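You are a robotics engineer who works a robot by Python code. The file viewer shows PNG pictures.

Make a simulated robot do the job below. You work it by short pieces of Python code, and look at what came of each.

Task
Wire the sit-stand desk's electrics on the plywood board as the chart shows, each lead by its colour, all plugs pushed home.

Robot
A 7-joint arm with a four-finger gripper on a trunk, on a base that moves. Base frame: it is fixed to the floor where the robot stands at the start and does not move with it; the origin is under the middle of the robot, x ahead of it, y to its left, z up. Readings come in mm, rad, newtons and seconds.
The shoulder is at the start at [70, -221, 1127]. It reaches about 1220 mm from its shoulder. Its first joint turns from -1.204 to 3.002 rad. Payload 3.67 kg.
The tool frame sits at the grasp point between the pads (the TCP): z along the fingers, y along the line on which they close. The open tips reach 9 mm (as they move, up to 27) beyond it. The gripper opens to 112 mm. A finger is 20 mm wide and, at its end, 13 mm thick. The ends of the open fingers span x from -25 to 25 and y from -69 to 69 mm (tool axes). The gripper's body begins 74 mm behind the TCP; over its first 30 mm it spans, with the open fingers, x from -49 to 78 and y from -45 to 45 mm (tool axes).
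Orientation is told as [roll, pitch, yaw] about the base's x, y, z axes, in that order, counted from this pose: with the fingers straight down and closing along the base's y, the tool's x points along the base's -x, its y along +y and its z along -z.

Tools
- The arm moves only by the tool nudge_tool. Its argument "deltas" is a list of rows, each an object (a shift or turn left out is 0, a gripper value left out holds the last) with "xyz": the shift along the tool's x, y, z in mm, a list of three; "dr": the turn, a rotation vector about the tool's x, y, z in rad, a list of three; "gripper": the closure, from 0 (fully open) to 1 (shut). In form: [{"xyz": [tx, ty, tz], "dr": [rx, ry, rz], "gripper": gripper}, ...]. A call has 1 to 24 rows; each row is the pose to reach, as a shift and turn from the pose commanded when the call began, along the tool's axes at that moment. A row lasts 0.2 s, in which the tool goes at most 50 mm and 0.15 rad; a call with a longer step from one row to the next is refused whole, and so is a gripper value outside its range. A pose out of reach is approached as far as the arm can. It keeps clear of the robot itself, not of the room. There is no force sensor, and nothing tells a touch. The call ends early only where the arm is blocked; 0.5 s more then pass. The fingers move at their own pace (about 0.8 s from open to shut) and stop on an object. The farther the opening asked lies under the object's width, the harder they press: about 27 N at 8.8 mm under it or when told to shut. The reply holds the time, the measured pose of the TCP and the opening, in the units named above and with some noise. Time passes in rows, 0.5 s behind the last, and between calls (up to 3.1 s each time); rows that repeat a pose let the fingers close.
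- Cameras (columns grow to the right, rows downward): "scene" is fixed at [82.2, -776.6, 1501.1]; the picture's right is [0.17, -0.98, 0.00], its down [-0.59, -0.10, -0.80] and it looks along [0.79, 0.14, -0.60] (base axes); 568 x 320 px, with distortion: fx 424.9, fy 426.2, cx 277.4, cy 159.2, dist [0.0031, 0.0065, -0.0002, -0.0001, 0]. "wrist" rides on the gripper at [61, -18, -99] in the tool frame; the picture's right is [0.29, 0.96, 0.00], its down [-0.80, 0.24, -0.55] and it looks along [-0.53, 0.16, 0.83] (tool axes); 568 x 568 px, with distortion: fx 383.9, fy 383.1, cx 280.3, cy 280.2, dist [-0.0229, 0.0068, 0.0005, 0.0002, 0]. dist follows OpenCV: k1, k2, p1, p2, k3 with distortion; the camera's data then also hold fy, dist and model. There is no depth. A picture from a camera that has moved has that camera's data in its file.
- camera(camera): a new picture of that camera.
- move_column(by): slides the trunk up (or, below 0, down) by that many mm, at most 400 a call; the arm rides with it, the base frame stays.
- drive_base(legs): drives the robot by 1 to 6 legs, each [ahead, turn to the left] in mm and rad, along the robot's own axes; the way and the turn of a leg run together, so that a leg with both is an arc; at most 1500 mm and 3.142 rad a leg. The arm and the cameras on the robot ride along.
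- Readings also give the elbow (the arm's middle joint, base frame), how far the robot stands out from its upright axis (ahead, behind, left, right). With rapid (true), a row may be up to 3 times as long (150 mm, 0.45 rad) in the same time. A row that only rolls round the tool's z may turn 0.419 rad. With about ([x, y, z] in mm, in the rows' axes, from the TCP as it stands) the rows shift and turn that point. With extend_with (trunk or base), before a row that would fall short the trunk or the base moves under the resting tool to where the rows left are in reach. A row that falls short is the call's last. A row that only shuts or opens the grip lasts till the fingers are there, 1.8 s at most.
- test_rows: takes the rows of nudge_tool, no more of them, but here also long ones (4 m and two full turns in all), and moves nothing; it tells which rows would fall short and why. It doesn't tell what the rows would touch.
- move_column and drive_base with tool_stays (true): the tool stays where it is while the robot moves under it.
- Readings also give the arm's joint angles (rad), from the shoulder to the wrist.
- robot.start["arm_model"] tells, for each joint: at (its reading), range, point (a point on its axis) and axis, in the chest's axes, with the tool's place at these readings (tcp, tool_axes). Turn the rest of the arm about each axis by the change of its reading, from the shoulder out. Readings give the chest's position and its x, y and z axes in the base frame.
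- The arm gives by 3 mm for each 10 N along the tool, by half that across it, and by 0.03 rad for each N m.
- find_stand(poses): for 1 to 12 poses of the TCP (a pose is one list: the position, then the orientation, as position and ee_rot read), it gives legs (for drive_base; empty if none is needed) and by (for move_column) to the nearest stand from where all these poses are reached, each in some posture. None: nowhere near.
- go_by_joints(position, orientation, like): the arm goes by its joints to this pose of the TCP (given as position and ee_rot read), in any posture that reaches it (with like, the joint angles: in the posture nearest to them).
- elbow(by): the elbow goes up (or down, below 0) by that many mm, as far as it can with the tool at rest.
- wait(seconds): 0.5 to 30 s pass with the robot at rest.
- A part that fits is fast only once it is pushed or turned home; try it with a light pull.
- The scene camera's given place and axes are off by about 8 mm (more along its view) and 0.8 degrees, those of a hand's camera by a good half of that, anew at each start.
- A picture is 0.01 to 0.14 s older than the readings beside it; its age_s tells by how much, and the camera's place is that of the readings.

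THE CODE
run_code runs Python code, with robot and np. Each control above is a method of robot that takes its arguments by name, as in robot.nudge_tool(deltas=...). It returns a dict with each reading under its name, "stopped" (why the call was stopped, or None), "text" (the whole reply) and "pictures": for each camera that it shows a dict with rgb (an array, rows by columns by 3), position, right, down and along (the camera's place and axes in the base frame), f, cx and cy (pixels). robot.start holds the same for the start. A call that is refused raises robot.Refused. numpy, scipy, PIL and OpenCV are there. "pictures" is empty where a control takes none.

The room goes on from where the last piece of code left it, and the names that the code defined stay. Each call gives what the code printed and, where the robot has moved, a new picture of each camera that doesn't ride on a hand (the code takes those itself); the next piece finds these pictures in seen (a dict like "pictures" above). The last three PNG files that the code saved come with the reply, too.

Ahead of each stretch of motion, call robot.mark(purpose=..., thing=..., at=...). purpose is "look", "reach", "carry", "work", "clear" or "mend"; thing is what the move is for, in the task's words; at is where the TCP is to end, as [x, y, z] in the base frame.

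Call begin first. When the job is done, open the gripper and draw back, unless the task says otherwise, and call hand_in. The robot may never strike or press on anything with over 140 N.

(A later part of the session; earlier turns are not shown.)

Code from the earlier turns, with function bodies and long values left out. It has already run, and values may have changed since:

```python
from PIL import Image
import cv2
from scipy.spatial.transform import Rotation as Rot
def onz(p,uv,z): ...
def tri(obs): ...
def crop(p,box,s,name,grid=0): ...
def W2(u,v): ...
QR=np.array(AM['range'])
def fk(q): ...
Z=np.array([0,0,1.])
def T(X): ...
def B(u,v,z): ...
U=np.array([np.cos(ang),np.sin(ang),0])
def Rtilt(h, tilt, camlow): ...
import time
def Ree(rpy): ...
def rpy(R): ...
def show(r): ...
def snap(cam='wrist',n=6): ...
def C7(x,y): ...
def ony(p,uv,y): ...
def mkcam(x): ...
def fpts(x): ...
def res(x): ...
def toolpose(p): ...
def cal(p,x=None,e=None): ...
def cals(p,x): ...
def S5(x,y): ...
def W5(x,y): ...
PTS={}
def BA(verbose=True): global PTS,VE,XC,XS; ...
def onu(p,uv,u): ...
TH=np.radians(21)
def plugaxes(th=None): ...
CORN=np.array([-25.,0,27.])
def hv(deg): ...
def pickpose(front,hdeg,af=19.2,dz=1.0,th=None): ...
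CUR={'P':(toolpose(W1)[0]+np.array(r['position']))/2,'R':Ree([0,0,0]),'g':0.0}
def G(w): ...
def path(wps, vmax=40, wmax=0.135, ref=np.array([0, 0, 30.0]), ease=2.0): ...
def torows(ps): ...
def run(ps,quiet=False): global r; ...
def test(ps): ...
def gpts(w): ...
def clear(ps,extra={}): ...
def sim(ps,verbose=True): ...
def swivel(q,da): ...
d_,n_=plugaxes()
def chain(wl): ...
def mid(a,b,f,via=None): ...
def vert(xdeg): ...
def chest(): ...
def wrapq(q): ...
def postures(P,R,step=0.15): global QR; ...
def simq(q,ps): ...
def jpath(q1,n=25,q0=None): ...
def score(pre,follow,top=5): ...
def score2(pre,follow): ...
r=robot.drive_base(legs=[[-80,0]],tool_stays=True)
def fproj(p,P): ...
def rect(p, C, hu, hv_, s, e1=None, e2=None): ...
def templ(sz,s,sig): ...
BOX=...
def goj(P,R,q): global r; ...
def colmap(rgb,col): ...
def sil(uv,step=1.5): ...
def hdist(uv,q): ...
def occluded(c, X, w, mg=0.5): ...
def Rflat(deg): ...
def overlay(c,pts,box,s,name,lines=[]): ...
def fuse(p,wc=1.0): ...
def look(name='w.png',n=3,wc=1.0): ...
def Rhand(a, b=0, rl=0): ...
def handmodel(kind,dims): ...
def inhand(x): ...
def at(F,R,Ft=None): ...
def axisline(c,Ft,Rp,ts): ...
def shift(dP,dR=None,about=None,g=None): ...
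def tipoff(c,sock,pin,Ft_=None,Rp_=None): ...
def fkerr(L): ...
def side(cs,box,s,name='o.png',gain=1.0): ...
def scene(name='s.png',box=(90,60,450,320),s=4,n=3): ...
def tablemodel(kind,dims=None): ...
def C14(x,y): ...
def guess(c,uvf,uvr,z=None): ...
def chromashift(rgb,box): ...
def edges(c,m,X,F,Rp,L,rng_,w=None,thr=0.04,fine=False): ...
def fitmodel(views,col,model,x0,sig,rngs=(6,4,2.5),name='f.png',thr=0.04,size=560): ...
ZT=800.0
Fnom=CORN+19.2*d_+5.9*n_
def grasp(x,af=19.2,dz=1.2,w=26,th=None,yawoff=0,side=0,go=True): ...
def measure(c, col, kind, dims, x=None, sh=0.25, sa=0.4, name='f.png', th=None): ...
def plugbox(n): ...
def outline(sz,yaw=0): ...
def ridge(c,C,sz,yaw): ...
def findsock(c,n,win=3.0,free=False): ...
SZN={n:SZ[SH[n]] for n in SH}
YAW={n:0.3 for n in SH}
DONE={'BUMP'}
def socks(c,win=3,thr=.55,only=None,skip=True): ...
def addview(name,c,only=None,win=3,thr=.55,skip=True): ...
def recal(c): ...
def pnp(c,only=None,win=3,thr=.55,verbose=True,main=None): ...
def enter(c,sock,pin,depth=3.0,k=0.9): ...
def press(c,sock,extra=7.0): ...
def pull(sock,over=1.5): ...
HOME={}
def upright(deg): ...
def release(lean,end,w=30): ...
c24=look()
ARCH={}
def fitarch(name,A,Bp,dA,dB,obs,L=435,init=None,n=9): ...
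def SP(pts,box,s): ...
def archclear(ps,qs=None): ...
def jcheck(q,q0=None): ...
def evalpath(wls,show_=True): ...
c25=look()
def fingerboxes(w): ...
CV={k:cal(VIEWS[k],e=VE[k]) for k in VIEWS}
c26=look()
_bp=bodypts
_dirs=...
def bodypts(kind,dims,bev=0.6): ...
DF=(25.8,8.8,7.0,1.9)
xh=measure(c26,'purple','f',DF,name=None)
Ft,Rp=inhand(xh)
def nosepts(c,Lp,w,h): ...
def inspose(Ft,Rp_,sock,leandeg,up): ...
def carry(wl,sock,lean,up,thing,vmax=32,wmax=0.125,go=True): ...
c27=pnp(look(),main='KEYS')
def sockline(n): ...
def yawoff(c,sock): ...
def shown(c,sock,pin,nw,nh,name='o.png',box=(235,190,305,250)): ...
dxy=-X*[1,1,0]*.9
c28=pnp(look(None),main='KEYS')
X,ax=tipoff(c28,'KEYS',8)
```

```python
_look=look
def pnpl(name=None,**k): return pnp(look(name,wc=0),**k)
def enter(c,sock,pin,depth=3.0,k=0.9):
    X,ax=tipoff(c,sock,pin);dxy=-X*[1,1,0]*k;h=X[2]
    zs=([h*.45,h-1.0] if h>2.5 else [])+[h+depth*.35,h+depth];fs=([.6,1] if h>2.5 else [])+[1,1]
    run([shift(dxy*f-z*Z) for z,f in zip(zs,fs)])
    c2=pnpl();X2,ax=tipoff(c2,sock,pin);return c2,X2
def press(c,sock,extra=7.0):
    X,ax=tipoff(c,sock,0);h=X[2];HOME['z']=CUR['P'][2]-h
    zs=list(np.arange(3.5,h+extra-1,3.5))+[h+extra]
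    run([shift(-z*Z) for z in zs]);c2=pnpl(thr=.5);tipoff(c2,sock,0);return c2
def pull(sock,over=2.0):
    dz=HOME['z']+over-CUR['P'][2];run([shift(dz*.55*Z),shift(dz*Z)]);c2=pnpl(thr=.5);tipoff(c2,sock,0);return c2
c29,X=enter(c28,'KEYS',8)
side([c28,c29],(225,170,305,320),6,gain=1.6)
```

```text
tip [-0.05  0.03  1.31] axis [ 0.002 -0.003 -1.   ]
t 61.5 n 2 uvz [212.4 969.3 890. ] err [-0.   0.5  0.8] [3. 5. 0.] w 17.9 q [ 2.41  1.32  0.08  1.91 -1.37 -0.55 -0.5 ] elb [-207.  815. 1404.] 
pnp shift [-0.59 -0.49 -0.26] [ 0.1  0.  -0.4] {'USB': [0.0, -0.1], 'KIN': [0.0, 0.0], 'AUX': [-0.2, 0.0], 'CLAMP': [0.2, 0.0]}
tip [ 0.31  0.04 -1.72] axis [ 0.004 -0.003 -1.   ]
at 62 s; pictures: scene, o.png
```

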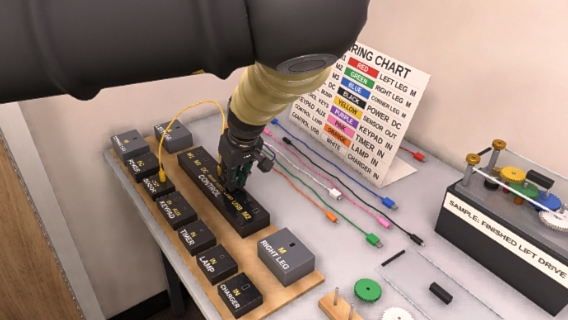

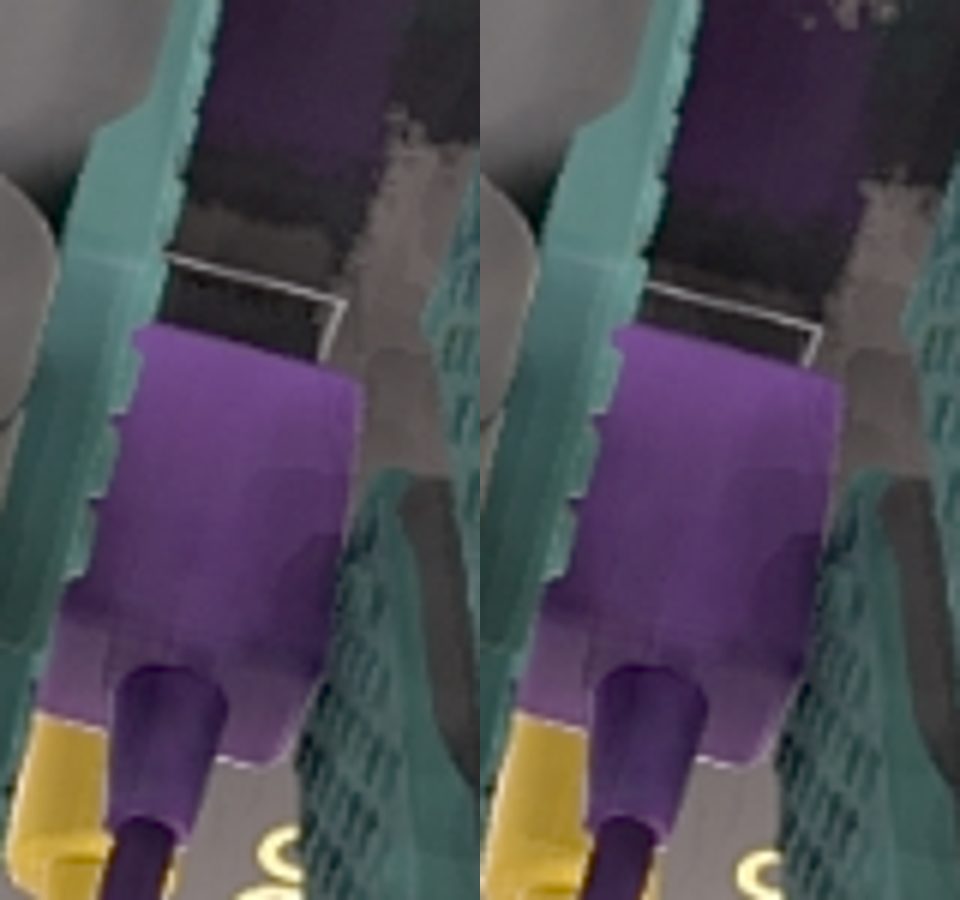

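```python
run([shift(-3*Z),shift(-6*Z)])
c30=pnpl();X,ax=tipoff(c30,'KEYS',0)
side([c29,c30],(225,170,305,320),6,gain=1.6)
```

```text
t 62.2 n 2 uvz [211.8 968.3 886.5] err [-0.7 -0.5  3.3] [1. 8. 2.] w 17.9 q [ 2.4   1.32  0.09  1.9  -1.36 -0.54 -0.51] elb [-206.  815. 1402.] 
pnp shift [-0.74  0.52  0.37] [ 0.5  0.4 -0.9] {'USB': [0.1, -0.3], 'KIN': [-0.0, 0.2], 'AUX': [-0.1, 0.1], 'CLAMP': [0.0, 0.1]}
tip [0.35 0.12 3.9 ] axis [ 0.009 -0.002 -1.   ]
at 62 s; pictures: scene, o.png
```

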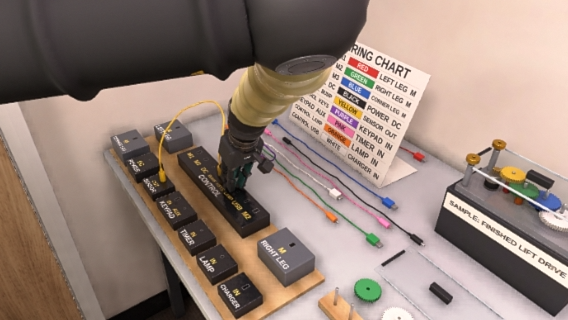

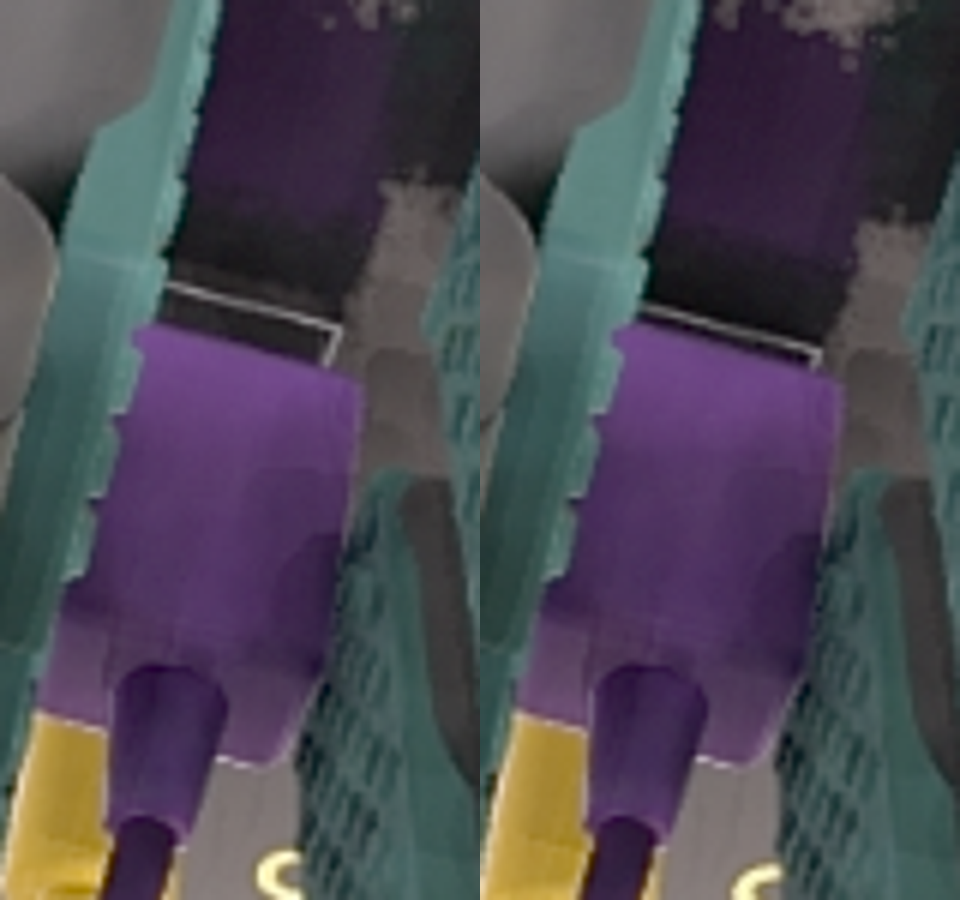

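```python
run([shift(-3*Z),shift(-6*Z),shift(-8.3*Z)])
c31=pnpl();X,ax=tipoff(c31,'KEYS',0)
side([c30,c31],(225,170,305,320),6,gain=1.6)
```

```text
t 63.0 n 3 uvz [211.8 967.9 884. ] err [-0.7 -1.   9.1] [-0. 12.  5.] w 17.9 q [ 2.37  1.31  0.1   1.9  -1.36 -0.52 -0.52] elb [-204.  817. 1400.] 
pnp shift [-0.95  0.05 -0.71] [-0.2  0.1 -1. ] {'USB': [0.1, -0.2], 'KIN': [-0.1, 0.1], 'AUX': [-0.2, -0.0], 'CLAMP': [0.0, 0.1]}
tip [ 0.41  0.14 -0.42] axis [ 0.012  0.    -1.   ]
at 63 s; pictures: scene, o.png
```

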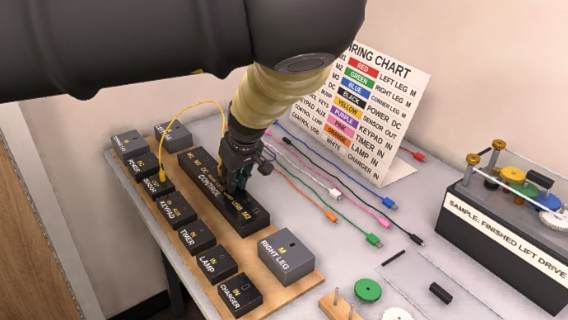

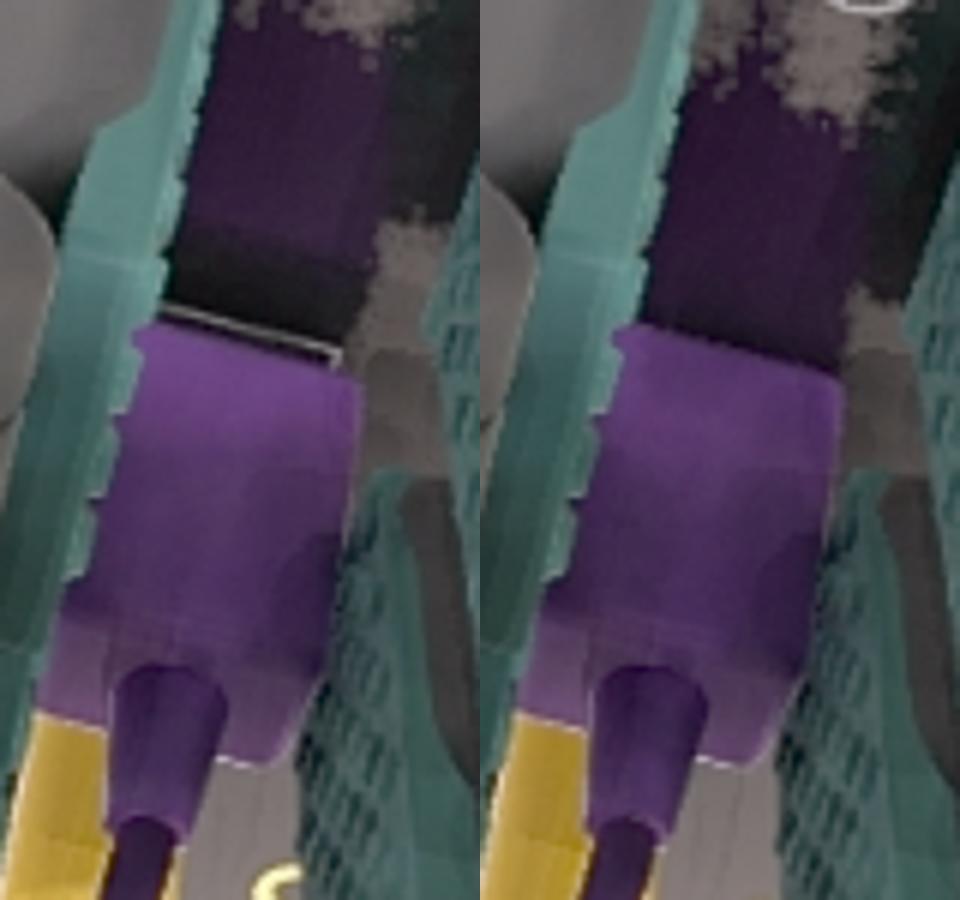

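```python
HOME['z']=883.2
c32=pull('KEYS',2.2)
side([c31,c32],(225,170,305,320),6,gain=1.6)
```

```text
t 63.7 n 2 uvz [212.3 968.1 884.4] err [-0.2 -0.7 -1. ] [ 5. -1.  2.] w 17.9 q [ 2.39  1.31  0.09  1.9  -1.36 -0.53 -0.5 ] elb [-201.  820. 1403.] 
pnp shift [-0.6   0.75 -0.28] [-0.3  0.2 -0.5] {'USB': [0.0, -0.2], 'KIN': [-0.0, 0.2], 'AUX': [-0.2, -0.1], 'CLAMP': [0.1, 0.1]}
tip [ 0.41  0.17 -0.38] axis [-0.002 -0.006 -1.   ]
at 64 s; pictures: scene, o.png
```

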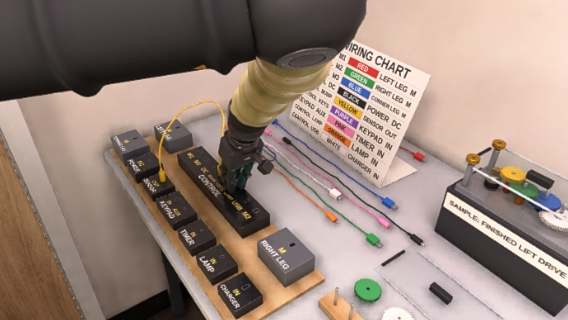

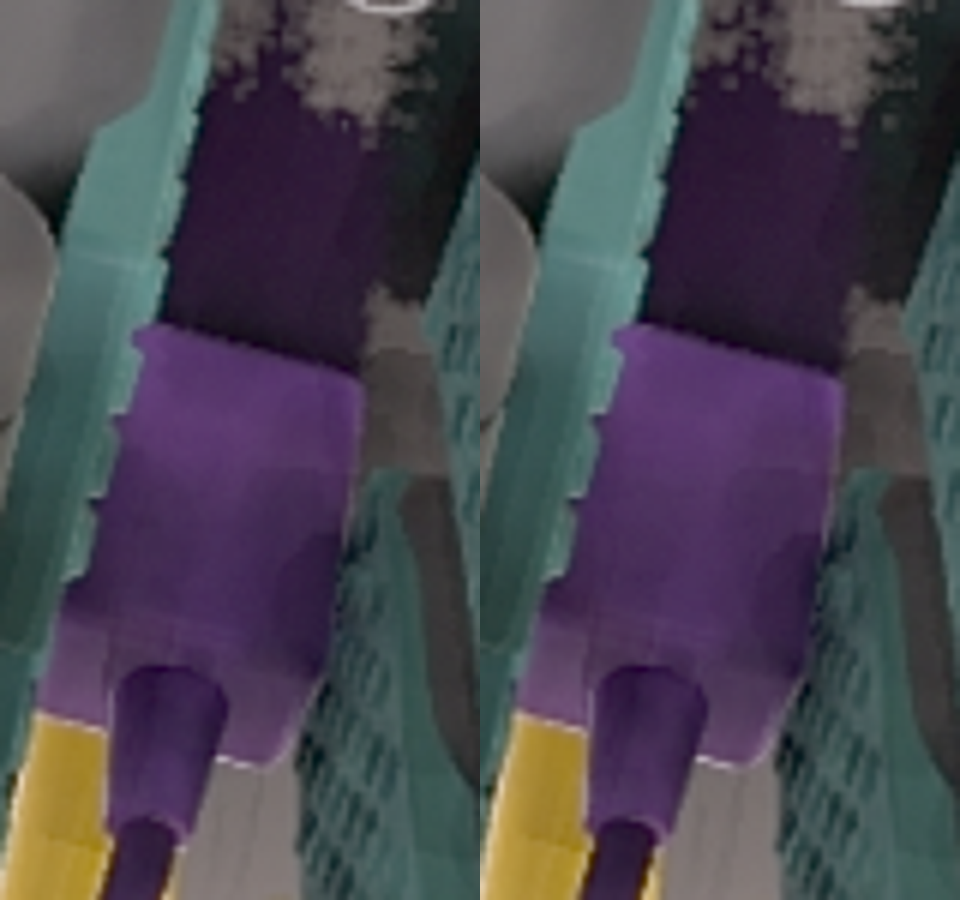

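```python
DONE.add('KEYS');plugbox('KEYS')
ps=release(180,[at(B(175,1000,990),Rtilt(hv(10),20,True))],w=30)
clear(ps[2:]);archclear(ps);sim(ps)
robot.mark(purpose='clear',thing='purple plug in CONTROL KEYS',at=[float(x) for x in ps[-1][0].round()])
run(ps)
c33=look();S2=scene(box=(90,60,330,240),s=5)
```

```text
rows 7 clear {'ctl': (9.1, 0), 'pBUMP': (31.5, 0), 'pKEYS': (5.3, 0)}
arches {'yellow': (37, 1, 'fingers')}
sim q end [ 2.97  1.07 -0.46  1.98 -1.   -0.51 -0.61] min [ 2.39  1.07 -0.46  1.91 -1.39 -0.64 -0.61] max [ 2.97  1.37  0.08  1.99 -1.   -0.51 -0.48] e 0.0 elbow [-209.  760. 1554.]
t 66.6 n 9 uvz [ 147.4  995.3 1027.3] err [-1.5 -0.1  1.4] [-1. -2.  1.] w 29.9 q [ 2.88  0.98 -0.46  1.98 -0.79 -0.43 -0.77] elb [-168.  764. 1590.]
at 67 s; pictures: scene, w.png, s.png
```

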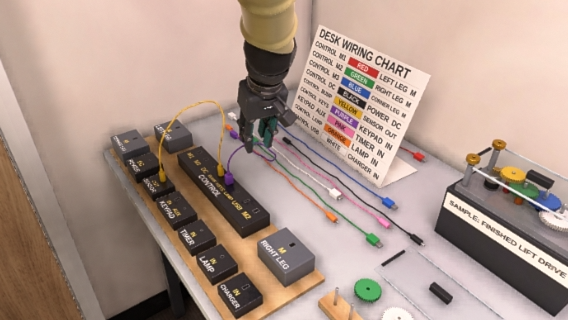

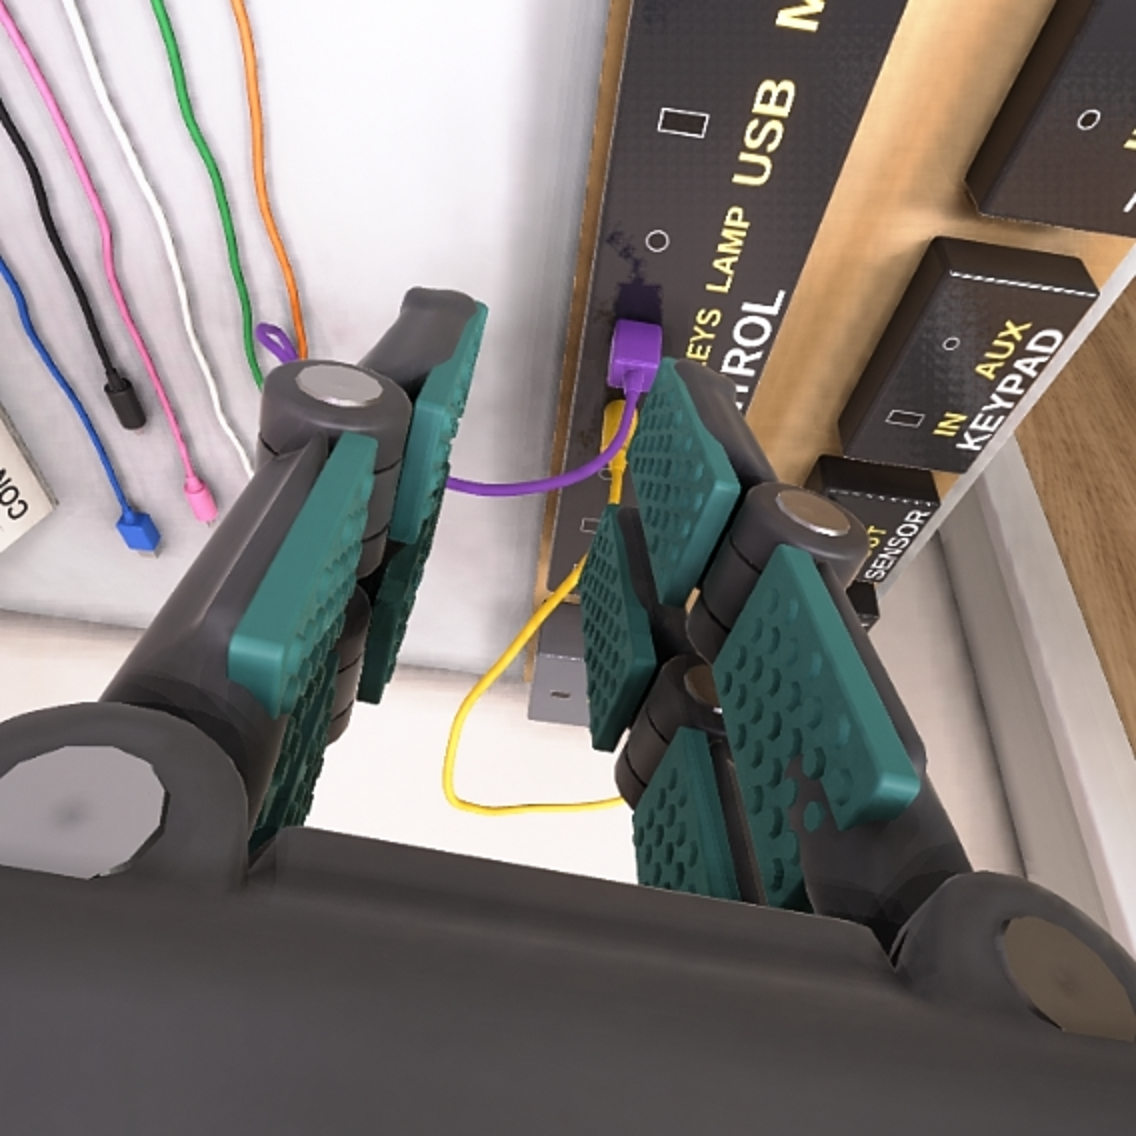

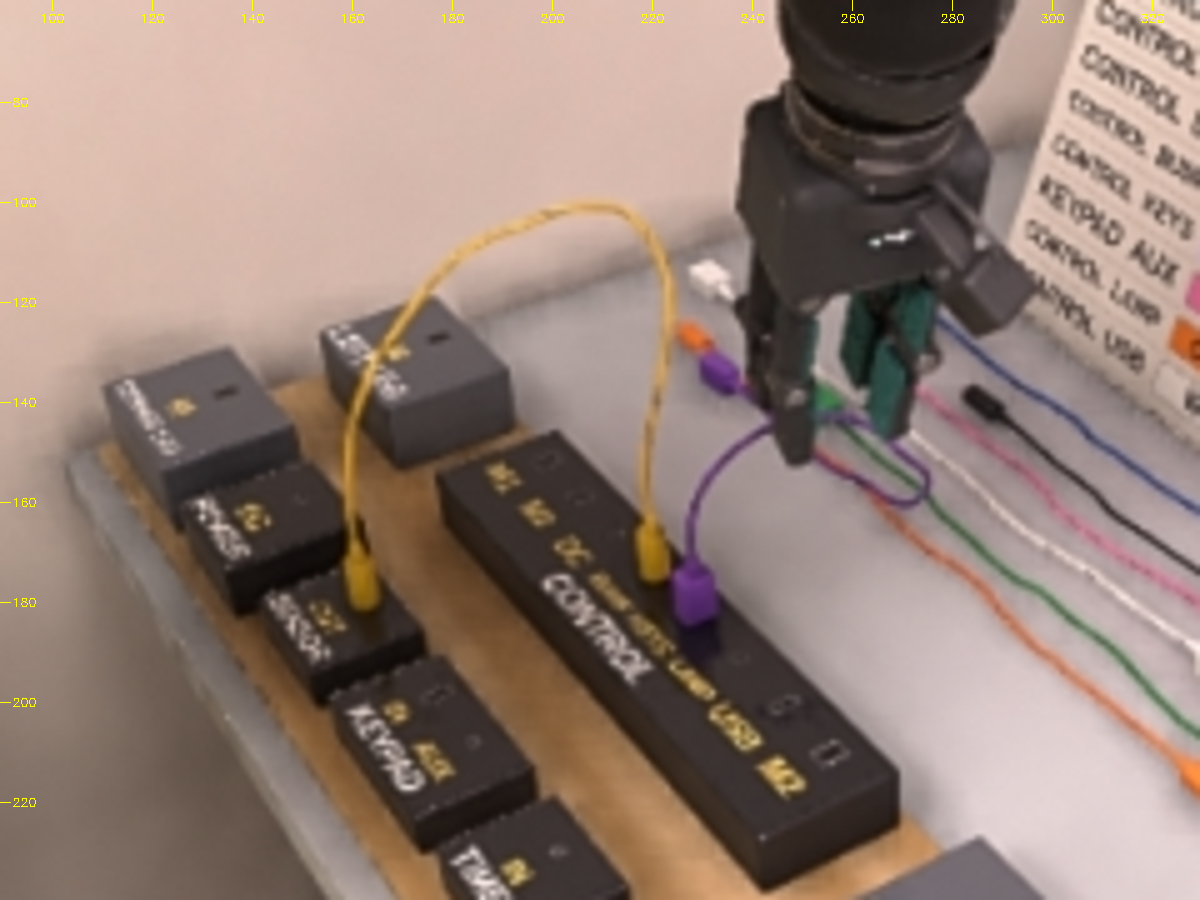

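```python
YO=[(S2,SP([(647,480),(660,380),(669,300),(655,245),(615,210),(560,211),(480,243),(420,300),(370,375),(350,450),(355,530)],(90,60),5)),(c24,SP([(399,660),(402,730),(420,800),(455,848)],(0,0),2)),
 (c33,SP([(615,500),(575,578),(520,640),(465,705),(449,770),(455,802),(490,810),(560,808),(620,802)],(0,0),2))]
fitarch('yellow',PTS['BUMP']+35*Z,PTS['SENSOR']+35*Z,Z,Z,YO)
print(T(onz(S2,SP([(720,372)],(90,60),5)[0],807)),T(onz(c27,W2(116,637),807)),tri([(S2,SP([(720,372)],(90,60),5)[0]),(c27,W2(116,637))]))
crop(c27,(0,230,110,380),7,'o.png',20)
xl=fitmodel([(c27,None),(c32,None)],'purple',lambda x,c:(B(*x[:3]),Rflat(x[3])@Rot.from_euler('xy',x[4:6],degrees=True).as_matrix(),'f',DF),[490,1118,808,0,0,0],[8,8,1.5,10,15,4],rngs=(8,6,4,2.5))
```

```text
yellow [[279.0, 968.0, 882.0], [284.0, 975.0, 919.0], [300.0, 993.0, 949.0], [326.0, 1014.0, 970.0], [361.0, 1023.0, 983.0], [396.0, 1011.0, 986.0], [417.0, 982.0, 981.0], [418.0, 944.0, 968.0], [406.0, 908.0, 955.0], [386.0, 878.0, 939.0], [366.0, 856.0, 913.0], [354.0, 845.0, 878.0]] cost 57.3
[ 476.613 1118.496  807.   ] [ 478.5   1118.927  807.   ] (array([1122.501, -460.755,  809.073]), [0.08, 0.08])
fit [ 492.18 1120.41  808.14    4.99   -1.9    -3.79] n [46, 41] med px 0.29
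at 67 s; pictures: o.png, f.png
```

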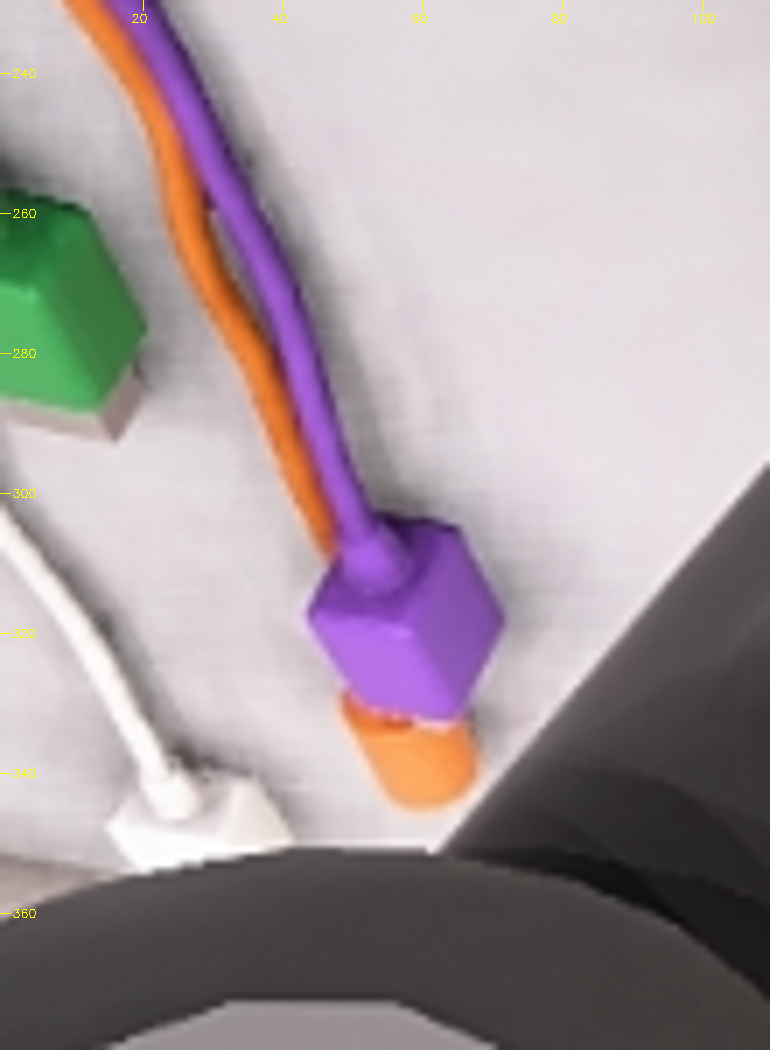

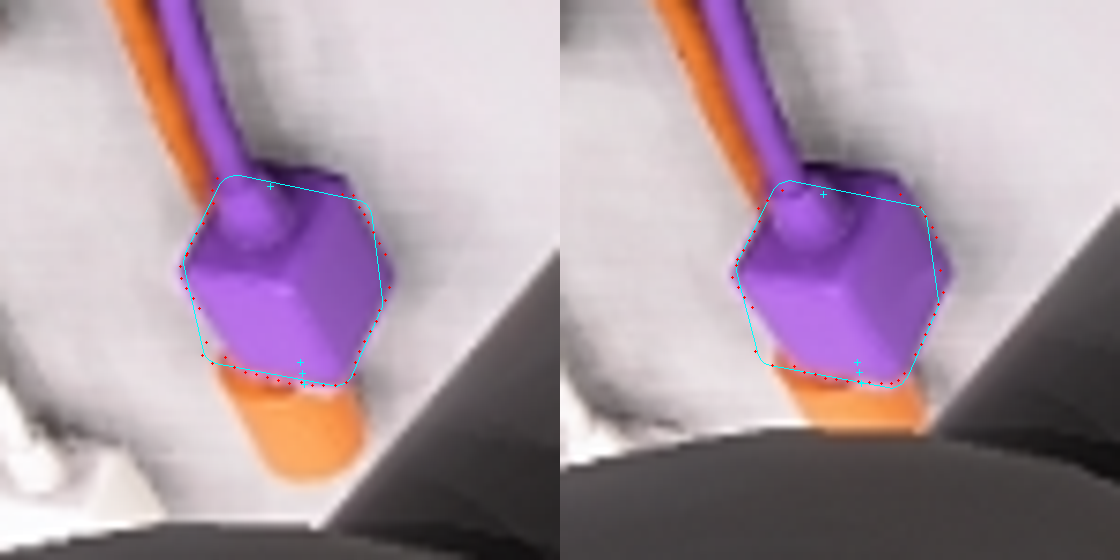

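```python
DFs=(25.8,7.0,8.8,1.9)
def freemodel(kind,dims): return lambda x,c:(B(*x[:3]),Rflat(x[3])@Rot.from_euler('xy',x[4:6],degrees=True).as_matrix(),kind,dims)
xl=fitmodel([(c27,None),(c32,None)],'purple',freemodel('f',DFs),[490,1118,809,0,0,0],[8,8,.5,10,15,2],rngs=(8,6,4,2.5))
h=hv(xl[3]);A=PTS['KEYS']+35*Z;Bp=B(*xl[:3])-35*h
fitarch('purple',A,Bp,Z,-h,[(S2,SP([(692,530),(705,475),(740,440),(770,427),(830,417),(860,420),(905,450),(928,480),(915,502),(880,495),(840,475),(815,460),(765,405)],(90,60),5)),(c33,SP([(630,420),(605,463),(560,484),(500,489),(452,484),(290,345),(265,328),(275,352)],(0,0),2))],init=[B(250,1020,930),B(255,1110,900),B(250,1140,830),B(300,1125,805),B(380,1118,803)])
pk=pickpose(B(xl[0],xl[1],0),xl[3],dz=5);pre=(pk[0]+55*Z,pk[1]);ins=inspose(Fnom,d_,PTS['KIN'],-90,0)
wl=[at(B(470,1115,880),Rtilt(hv(2),60,False)),at(B(370,1060,1040),Rtilt(hv(0),30,False)),at(B(310,930,1060),Rtilt(hv(-50),0,False)),at(B(272,845,960),Rtilt(hv(-85),-20,False)),ins]
qc=score(pre,[[pk],wl],5)
jcheck(qc[0])
```

```text
fit [ 486.25 1116.1   808.69   -4.28   -0.02   -1.43] n [53, 52] med px 0.23
purple [[239.0, 968.0, 882.0], [240.0, 979.0, 919.0], [239.0, 1008.0, 939.0], [234.0, 1046.0, 935.0], [233.0, 1080.0, 912.0], [239.0, 1103.0, 880.0], [258.0, 1116.0, 849.0], [289.0, 1121.0, 824.0], [326.0, 1121.0, 810.0], [366.0, 1118.0, 806.0], [407.0, 1119.0, 807.0], [446.0, 1119.0, 809.0]] cost 43.1
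0.12 [ 1.07  1.1   1.59  1.25 -0.06 -0.64  1.25] mg 0.13 j6 0.42 dq 0.25 elbow u -155..-50 zmin 1166 end [ 2.    1.03  0.4   2.29 -2.36 -1.05  2.3 ]
-0.24 [ 1.71  0.86  0.41  1.25  1.   -0.85  0.65] mg 0.13 j6 0.05 dq 0.17 elbow u 25..375 zmin 1296 end [ 2.08  0.05 -0.24  2.29  0.07  0.49  0.59]
-0.26 [ 1.75  0.78  0.26  1.25  1.16 -0.93  0.59] mg 0.13 j6 0.05 dq 0.18 elbow u 66..340 zmin 1310 end [ 2.1   0.14 -0.2   2.29  0.2   0.51  0.4 ]
-0.28 [ 1.77  0.7   0.12  1.25  1.3  -1.02  0.56] mg 0.13 j6 0.06 dq 0.19 elbow u 111..322 zmin 1319 end [ 2.12  0.22 -0.15  2.29  0.33  0.53  0.21]
-0.29 [ 1.77  0.62 -0.01  1.25  1.43 -1.11  0.54] mg 0.13 j6 0.07 dq 0.22 elbow u 158..355 zmin 1324 end [ 2.13  0.33 -0.1   2.29  0.45  0.57  0.01]
rows 25 clear {}
arches {'yellow': (-25, 10, 'fingers'), 'purple': (17, 24, 'wrist')}
tip [[181.0, 999.0, 1010.0], [285.0, 1025.0, 990.0], [381.0, 1032.0, 962.0], [455.0, 1034.0, 934.0], [498.0, 1044.0, 908.0], [504.0, 1071.0, 884.0], [467.0, 1118.0, 860.0]] elbow u -170.0 -43.0
at 67 s; pictures: f.png
```

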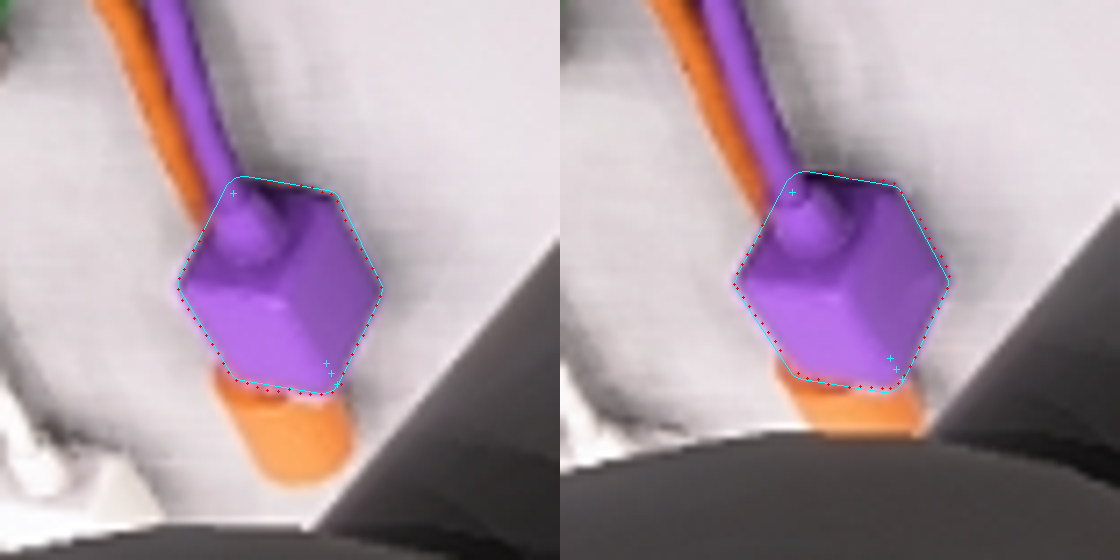

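```python
def fclear(ps,qs,skipA=(),step=1):
    mb=1e9;ma=1e9;c,Rb=chest();Bx=np.array([b for n,b in BOX.items()]);gp=gpts(30)
    for i in range(0,len(ps),step):
        P,R,g=ps[i];X=T(P+gp@R.T)[:,None]
        q=np.stack([np.maximum(Bx[:,0]-X[...,0],X[...,0]-Bx[:,1]),np.maximum(Bx[:,2]-X[...,1],X[...,1]-Bx[:,3]),X[...,2]-Bx[:,4]],-1)
        d=(np.linalg.norm(np.maximum(q,0),axis=-1)+np.minimum(q.max(-1),0)).min();X=X[:,0]
        pj=fk(qs[i])[2];a=c+Rb@pj[3];b=c+Rb@pj[5];FA=T(a+np.linspace(0,1,8)[:,None]*(b-a))
        for Y,rad in((X,0),(FA,55)):
            tt=np.clip(((Y[:,1]-1298)*110+(Y[:,2]-ZT)*278)/(110**2+278**2),0,1)
            d=min(d,np.sqrt((Y[:,1]-1298-110*tt)**2+(Y[:,2]-ZT-278*tt)**2+np.maximum(0,np.maximum(44-Y[:,0],Y[:,0]-470))**2).min()-rad)
        mb=min(mb,d)
        As=[C for n,C in ARCH.items() if n not in skipA]
        if As:
            C=np.vstack(As)[::2];Y=(C-P)@R
            for lo,hi in [((-25,-35,-74),(25,35,45)),((-36,-43,-150),(36,43,-74)),((-49,-25,-135),(-30,25,-90)),((40,-36,-135),(80,0,-88)),((-45,-45,-265),(45,45,-150))]:
                q=np.maximum(np.array(lo)-Y,Y-np.array(hi));ma=min(ma,(np.linalg.norm(np.maximum(q,0),axis=1)+np.minimum(q.max(1),0)).min())
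            tt=np.clip((C-a)@(b-a)/((b-a)@(b-a)),0,1);ma=min(ma,np.linalg.norm(a+tt[:,None]*(b-a)-C,axis=1).min()-55)
    return mb,ma
def pose(v): return at(B(*v[:3]),Rtilt(hv(v[3]),v[4],False)@Rot.from_euler('x',v[5] if len(v)>5 else 0,degrees=True).as_matrix())
def jscore(qs,E,em):
    mg=np.minimum(qs-QR[:,0],QR[:,1]-qs).min();j6=np.abs(qs[:,5]).min();dq=np.abs(np.diff(qs,axis=0)).max()
    return min(mg,.2)*6+min(j6,.4)*4-max(0,E[:,0].max()-430)/40-max(0,1150-E[:,2].min())/60-30*em-max(0,dq-.3)*3,(round(mg,2),round(j6,2),round(dq,2),E[:,0].min().round(),E[:,0].max().round(),E[:,2].min().round())
def optimise(segs,iters=150,seed=0,q0=None):
    # segs: list of dicts: via (list of (vector,sigma)), end (list of poses), skip (arches), trim (rows at the ends left out of the clearance test)
    rg=np.random.default_rng(seed);x0=[np.array(v,float) for s in segs for v,sg in s['via']];sg=[np.array(g,float) for s in segs for v,g in s['via']]
    def build(x):
        k=0;w=[]
        for s in segs:
            w.append(s.get('start',[])+[pose(v) for v in x[k:k+len(s['via'])]]+s['end']);k+=len(s['via'])
        return w
    def ev(x):
        sv=dict(CUR);q=np.array(r['joint angles']) if q0 is None else q0;tot=0;inf=[]
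        for s,w in zip(segs,build(x)):
            ps=path(w,vmax=36,wmax=.135);CUR['P'],CUR['R'],CUR['g']=ps[-1];qs,E,em=simq(q,ps);sc,i=jscore(np.vstack([q,qs]),E,em);q=qs[-1];tot+=sc-len(ps)*.04
            a,b=s.get('trim',(0,0));mb=ma=None
            if len(ps)>a+b:
                mb,ma=fclear(ps[a:len(ps)-b],qs[a:len(ps)-b],s.get('skip',()),2);tot-=max(0,25-mb)/5+max(0,25-ma)/12
            inf.append((len(ps),)+i+(None if mb is None else (round(mb),round(ma)),))
        CUR.update(sv);return tot-0.05*sum((((a-b)/(g+1e-9))**2).sum() for a,b,g in zip(x,x0,sg)),inf
    x=x0;best,inf=ev(x)
    for it in range(iters):
        f=1.0 if it<iters/2 else .4;y=[a+g*rg.normal(size=len(a))*f*(rg.random(len(a))<.4) for a,g in zip(x,sg)];s_,i_=ev(y)
        if s_>best:best,inf,x=s_,i_,y
    print('score',round(best,2),[a.round().tolist() for a in x]);
    for i in inf:print('   rows,mg,j6,dq,elbow u,u,z,(box,arch)',[float(a) if not isinstance(a,(tuple,type(None))) else a for a in i])
    return best,build(x)
SG=[25,25,25,20,15,15]
ins=inspose(Fnom,d_,PTS['KIN'],-90,14)
t0=time.time();RES={}
for hd in(90,-90):
    RES[hd]=optimise([dict(via=[([260,1120,1020,hd,0,0],SG),([420,1130,930,hd/6,50,0],SG)],end=[pre],trim=(0,2)),dict(via=[],end=[pk],trim=(9,9)),
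      dict(start=[(pk[0]+50*Z-10*U,pk[1])],via=[([330,1120,1000,-40,45,0],SG),([245,980,1090,-85,20,0],[10,15,10,10,15,15]),([265,850,990,-90,-15,0],[10,10,15,10,10,10])],end=[(ins[0]+25*Z,ins[1]),ins],skip=('purple',),trim=(2,3))],80)
    print(time.time()-t0)
```

```text
score 0.88 [[243.0, 1116.0, 1020.0, 99.0, 9.0, -25.0], [401.0, 1117.0, 930.0, 20.0, 46.0, 1.0], [336.0, 1113.0, 1000.0, -40.0, 45.0, -4.0], [239.0, 999.0, 1096.0, -80.0, 32.0, -6.0], [255.0, 847.0, 995.0, -89.0, -15.0, 4.0]]
   rows,mg,j6,dq,elbow u,u,z,(box,arch) [32.0, 0.08, 0.05, 0.19, -170.0, 84.0, 1351.0, (98, 35)]
   rows,mg,j6,dq,elbow u,u,z,(box,arch) [4.0, 0.45, 0.9, 0.05, 67.0, 84.0, 1305.0, None]
   rows,mg,j6,dq,elbow u,u,z,(box,arch) [26.0, 0.0, 0.09, 0.21, 62.0, 304.0, 1312.0, (71, 50)]
25.784820079803467
score 3.93 [[260.0, 1120.0, 1020.0, -90.0, 0.0, 0.0], [420.0, 1130.0, 930.0, -15.0, 50.0, 0.0], [330.0, 1120.0, 1000.0, -40.0, 45.0, 0.0], [245.0, 980.0, 1090.0, -85.0, 20.0, 0.0], [265.0, 850.0, 990.0, -90.0, -15.0, 0.0]]
   rows,mg,j6,dq,elbow u,u,z,(box,arch) [27.0, 0.08, 0.42, 0.14, -164.0, 142.0, 1333.0, (87, 57)]
   rows,mg,j6,dq,elbow u,u,z,(box,arch) [4.0, 1.12, 0.82, 0.05, 33.0, 52.0, 1289.0, None]
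   rows,mg,j6,dq,elbow u,u,z,(box,arch) [26.0, 0.15, 0.11, 0.24, 28.0, 419.0, 1297.0, (71, 55)]
42.765679121017456
at 67 s; pictures: none, as the robot has not moved
```

```python
robot.mark(purpose='reach',thing='purple lead, left plug',at=[float(x) for x in pk[0].round()])
run(path(RES[-90][1][0],vmax=36,wmax=.135))
c34=look()
xl=fitmodel([(c34,None)],'purple',freemodel('f',DFs),xl,[8,8,.2,10,8,1],rngs=(8,6,4,2.5))
```

```text
t 69.9 n 14 uvz [ 283.4 1116.5 1058.7] err [ 0.3 -2.4  0.8] [-1.  1.  1.] w 29.9 q [ 2.32  0.52 -0.25  1.46  0.02 -0.84  0.48] elb [ 127.  817. 1600.] 
t 73.1 n 13 uvz [ 451.9 1120.1  892.4] err [ 1.   1.4 -0.6] [ 1. -5. -0.] w 29.9 q [ 1.7   0.88  0.46  1.25  0.95 -0.82  0.68] elb [  36.  896. 1334.] 
fit [ 488.2  1115.43  808.71   -4.39   -1.89   -1.23] n [96] med px 0.22
at 73 s; pictures: scene, w.png, f.png
```

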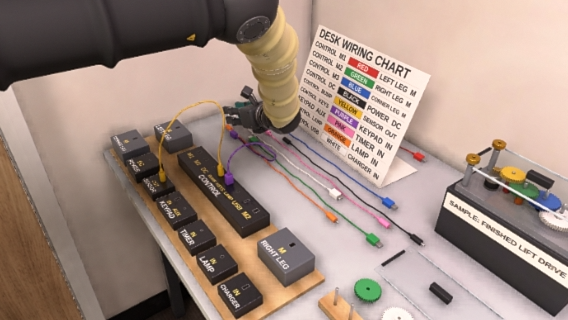

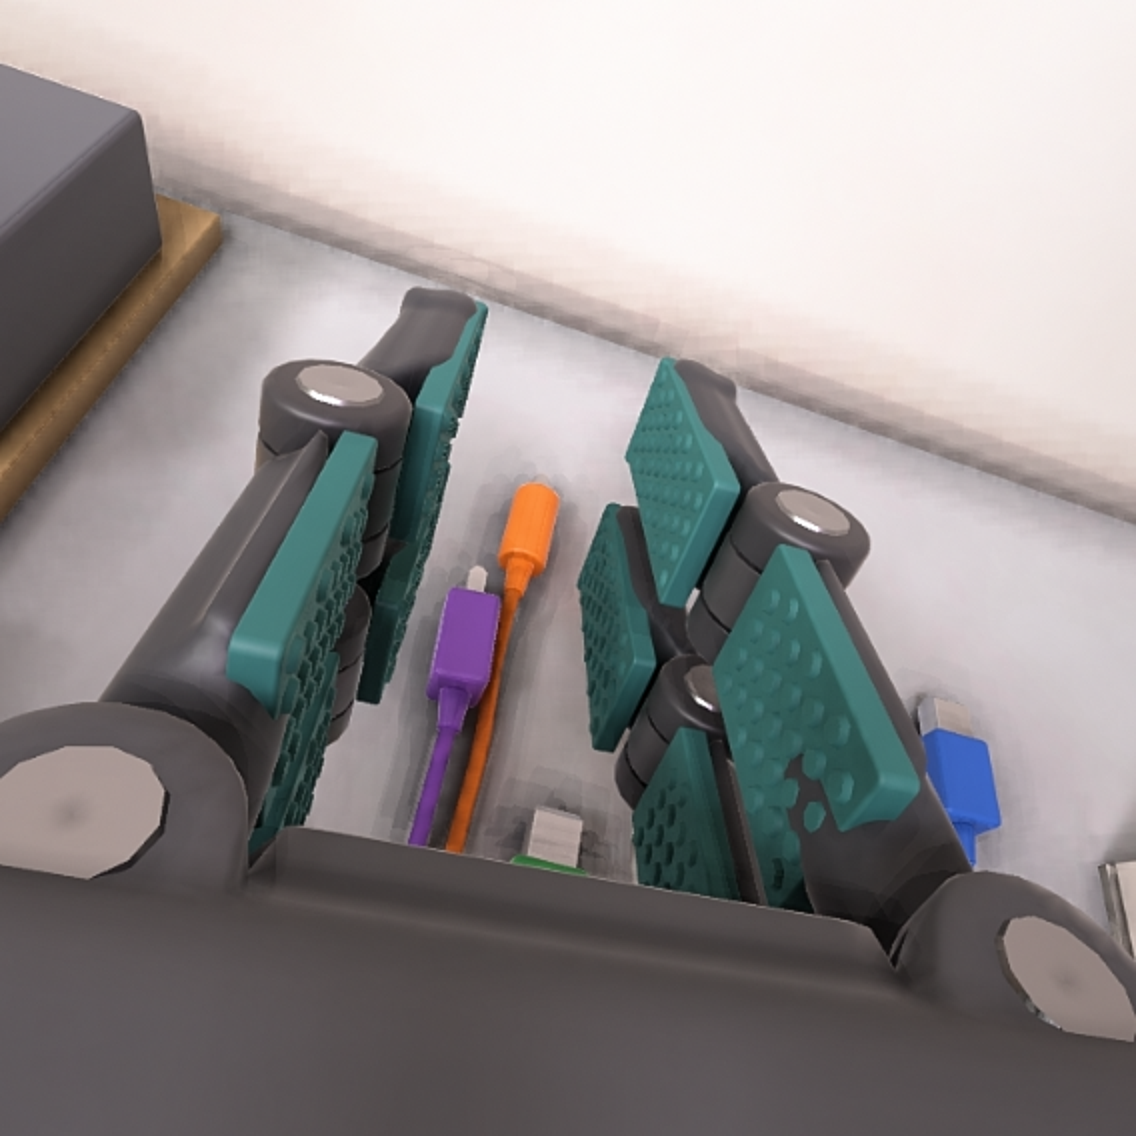

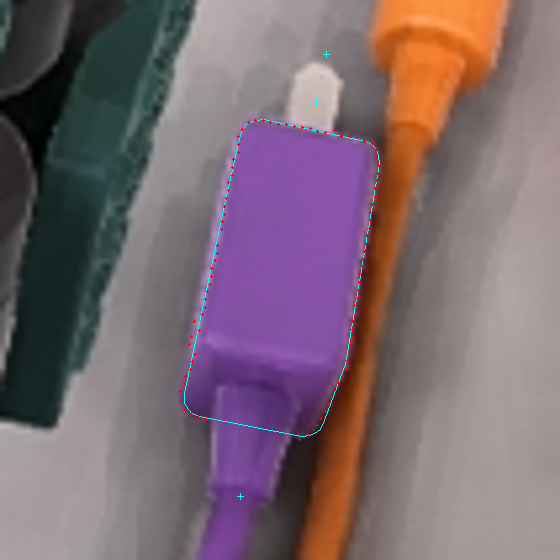

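```python
Pg,Rg=grasp(xl,af=19.3,dz=5.5,w=24)
c35=look()
def measure(c,col,kind,dims,za=None,sh=.25,sa=.4,name='f.png',a0=19.2,sr=.5):
    za=ZT+(dims[2] if kind=='f' else dims[1]) if za is None else za
    d,n=plugaxes();C=c['Pt']+c['Rt']@CORN;dw=c['Rt']@d;nw=c['Rt']@n;h=(za-C[2]-a0*dw[2])/nw[2];a=np.degrees(TH)-np.degrees(np.arcsin(dw[2]))
    print('prior h,a',round(h,2),round(a,2))
    return fitmodel([(c,c['w'])],col,handmodel(kind,dims),[a0,h,-.3,a,0,0],[4,sh,.7,sa,1.5,sr],rngs=(6,4,2.5),name=name)
xh=measure(c35,'purple','f',DFs,za=808.9,sa=.8)
```

```text
rows 5 clear {'table': (5.5, 4)}
t 75.7 n 7 uvz [ 453.7 1119.1  840. ] err [1.  1.  1.5] [1. 4. 3.] w 14.4 q [ 1.56  0.84  0.51  1.16  0.99 -0.87  0.64] elb [  57.  899. 1290.] 
prior h,a 2.4 20.76
fit [18.7   2.38 -0.29 20.82  0.14  0.14] n [69] med px 0.27
at 76 s; pictures: scene, w.png, f.png
```

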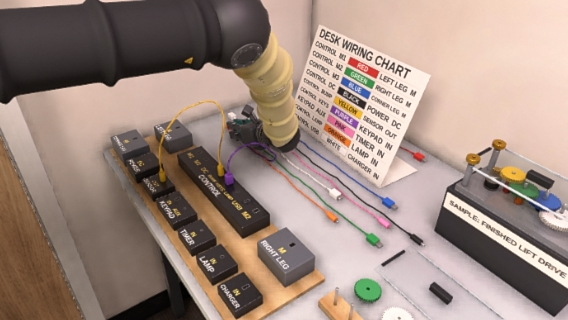

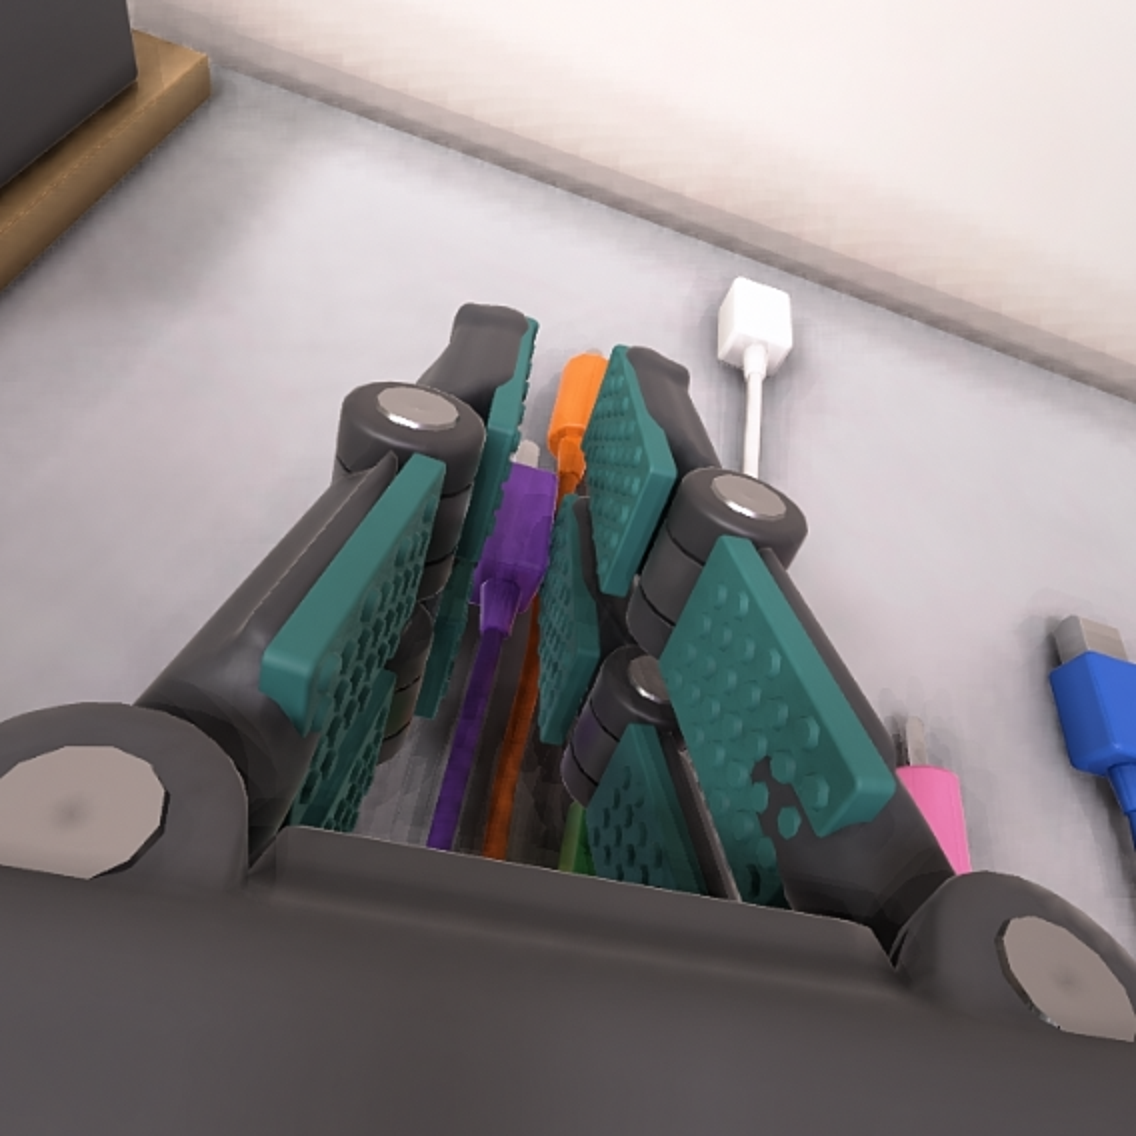

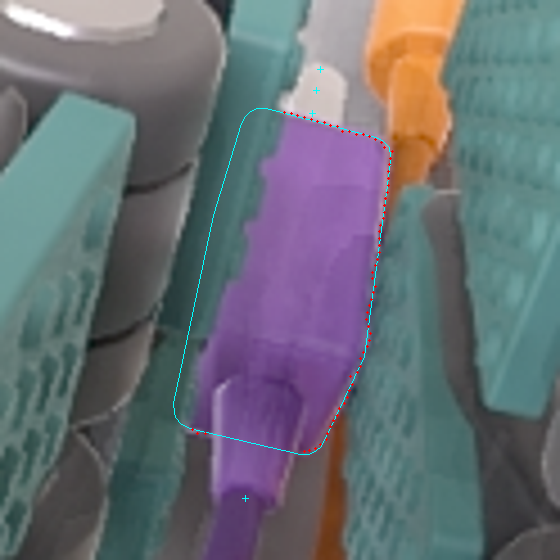

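```python
Ft,Rp=inhand(xh);ins=inspose(Ft,Rp,PTS['KIN'],-89.5,13)
bs=[]
for sd,t1,t2 in((1,45,20),(2,55,45),(3,30,-15)):
    bs.append(optimise([dict(start=[(CUR['P']+50*Z-8*U,CUR['R'])],via=[([335,1120,990,-40,t1,0],[25,20,20,20,15,15]),([240,990,1080,-85,t2,0],[10,15,10,12,15,20]),([262,855,985,-90,-12,0],[10,10,15,10,12,15])],end=[(ins[0]+25*Z,ins[1]),ins],skip=('purple',),trim=(2,3))],150,sd))
```

```text
score 0.3 [[335.0, 1114.0, 990.0, -40.0, 45.0, 0.0], [224.0, 993.0, 1080.0, -82.0, 12.0, 0.0], [259.0, 855.0, 985.0, -90.0, 1.0, 16.0]]
   rows,mg,j6,dq,elbow u,u,z,(box,arch) [26.0, 0.18, 0.13, 0.25, 32.0, 426.0, 1298.0, (71, 49)]
score 0.23 [[340.0, 1123.0, 990.0, -45.0, 44.0, -7.0], [240.0, 992.0, 1076.0, -71.0, 46.0, 1.0], [264.0, 853.0, 977.0, -95.0, -3.0, -11.0]]
   rows,mg,j6,dq,elbow u,u,z,(box,arch) [25.0, 0.17, 0.11, 0.23, -4.0, 395.0, 1298.0, (73, 55)]
score 0.16 [[335.0, 1120.0, 986.0, -36.0, 30.0, -3.0], [243.0, 995.0, 1081.0, -86.0, -11.0, 4.0], [262.0, 866.0, 978.0, -81.0, -9.0, 2.0]]
   rows,mg,j6,dq,elbow u,u,z,(box,arch) [27.0, 0.18, 0.08, 0.16, 30.0, 396.0, 1298.0, (71, 53)]
at 76 s; pictures: none, as the robot has not moved
```

```python
ps=path(bs[1][1][0],vmax=36,wmax=.135);test(ps)
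robot.mark(purpose='carry',thing='purple lead, plug for KEYPAD IN',at=[float(x) for x in (ins[0]-13*Z).round()])
run(ps[:23]+ps[24:] if False else ps+[ps[-1]])
c36=pnp(look(),main='KIN')
X,ax=tipoff(c36,'KIN',8);yawoff(c36,'KIN')
side([c35,c36],(225,180,305,320),6,'o2.png',gain=1.4)
S2=scene(box=(90,60,330,240),s=5)
```

```text
every row is in reach
t 79.3 n 13 uvz [ 232.7 1014.5 1115.6] err [-0.5 -2.2  0.6] [-0.  0. -5.] w 14.4 q [ 2.39  0.75 -0.17  1.45  0.04 -1.44  0.59] elb [  16.  832. 1576.] 
t 82.9 n 13 uvz [272.  815.7 886.5] err [2.2 1.3 0.7] [1. 1. 2.] w 13.9 q [ 2.11  0.02 -0.26  2.3   0.04  0.47  0.64] elb [ 383.  717. 1564.] 
pnp shift [0.84 0.84 0.33] [-0.2  0.   0.2] {'AUX': [0.1, 0.1]}
tip [2.11 1.67 5.48] axis [ 0.001 -0.002 -1.   ]
yaw off -89.91
at 83 s; pictures: scene, w.png, o2.png, s.png
```

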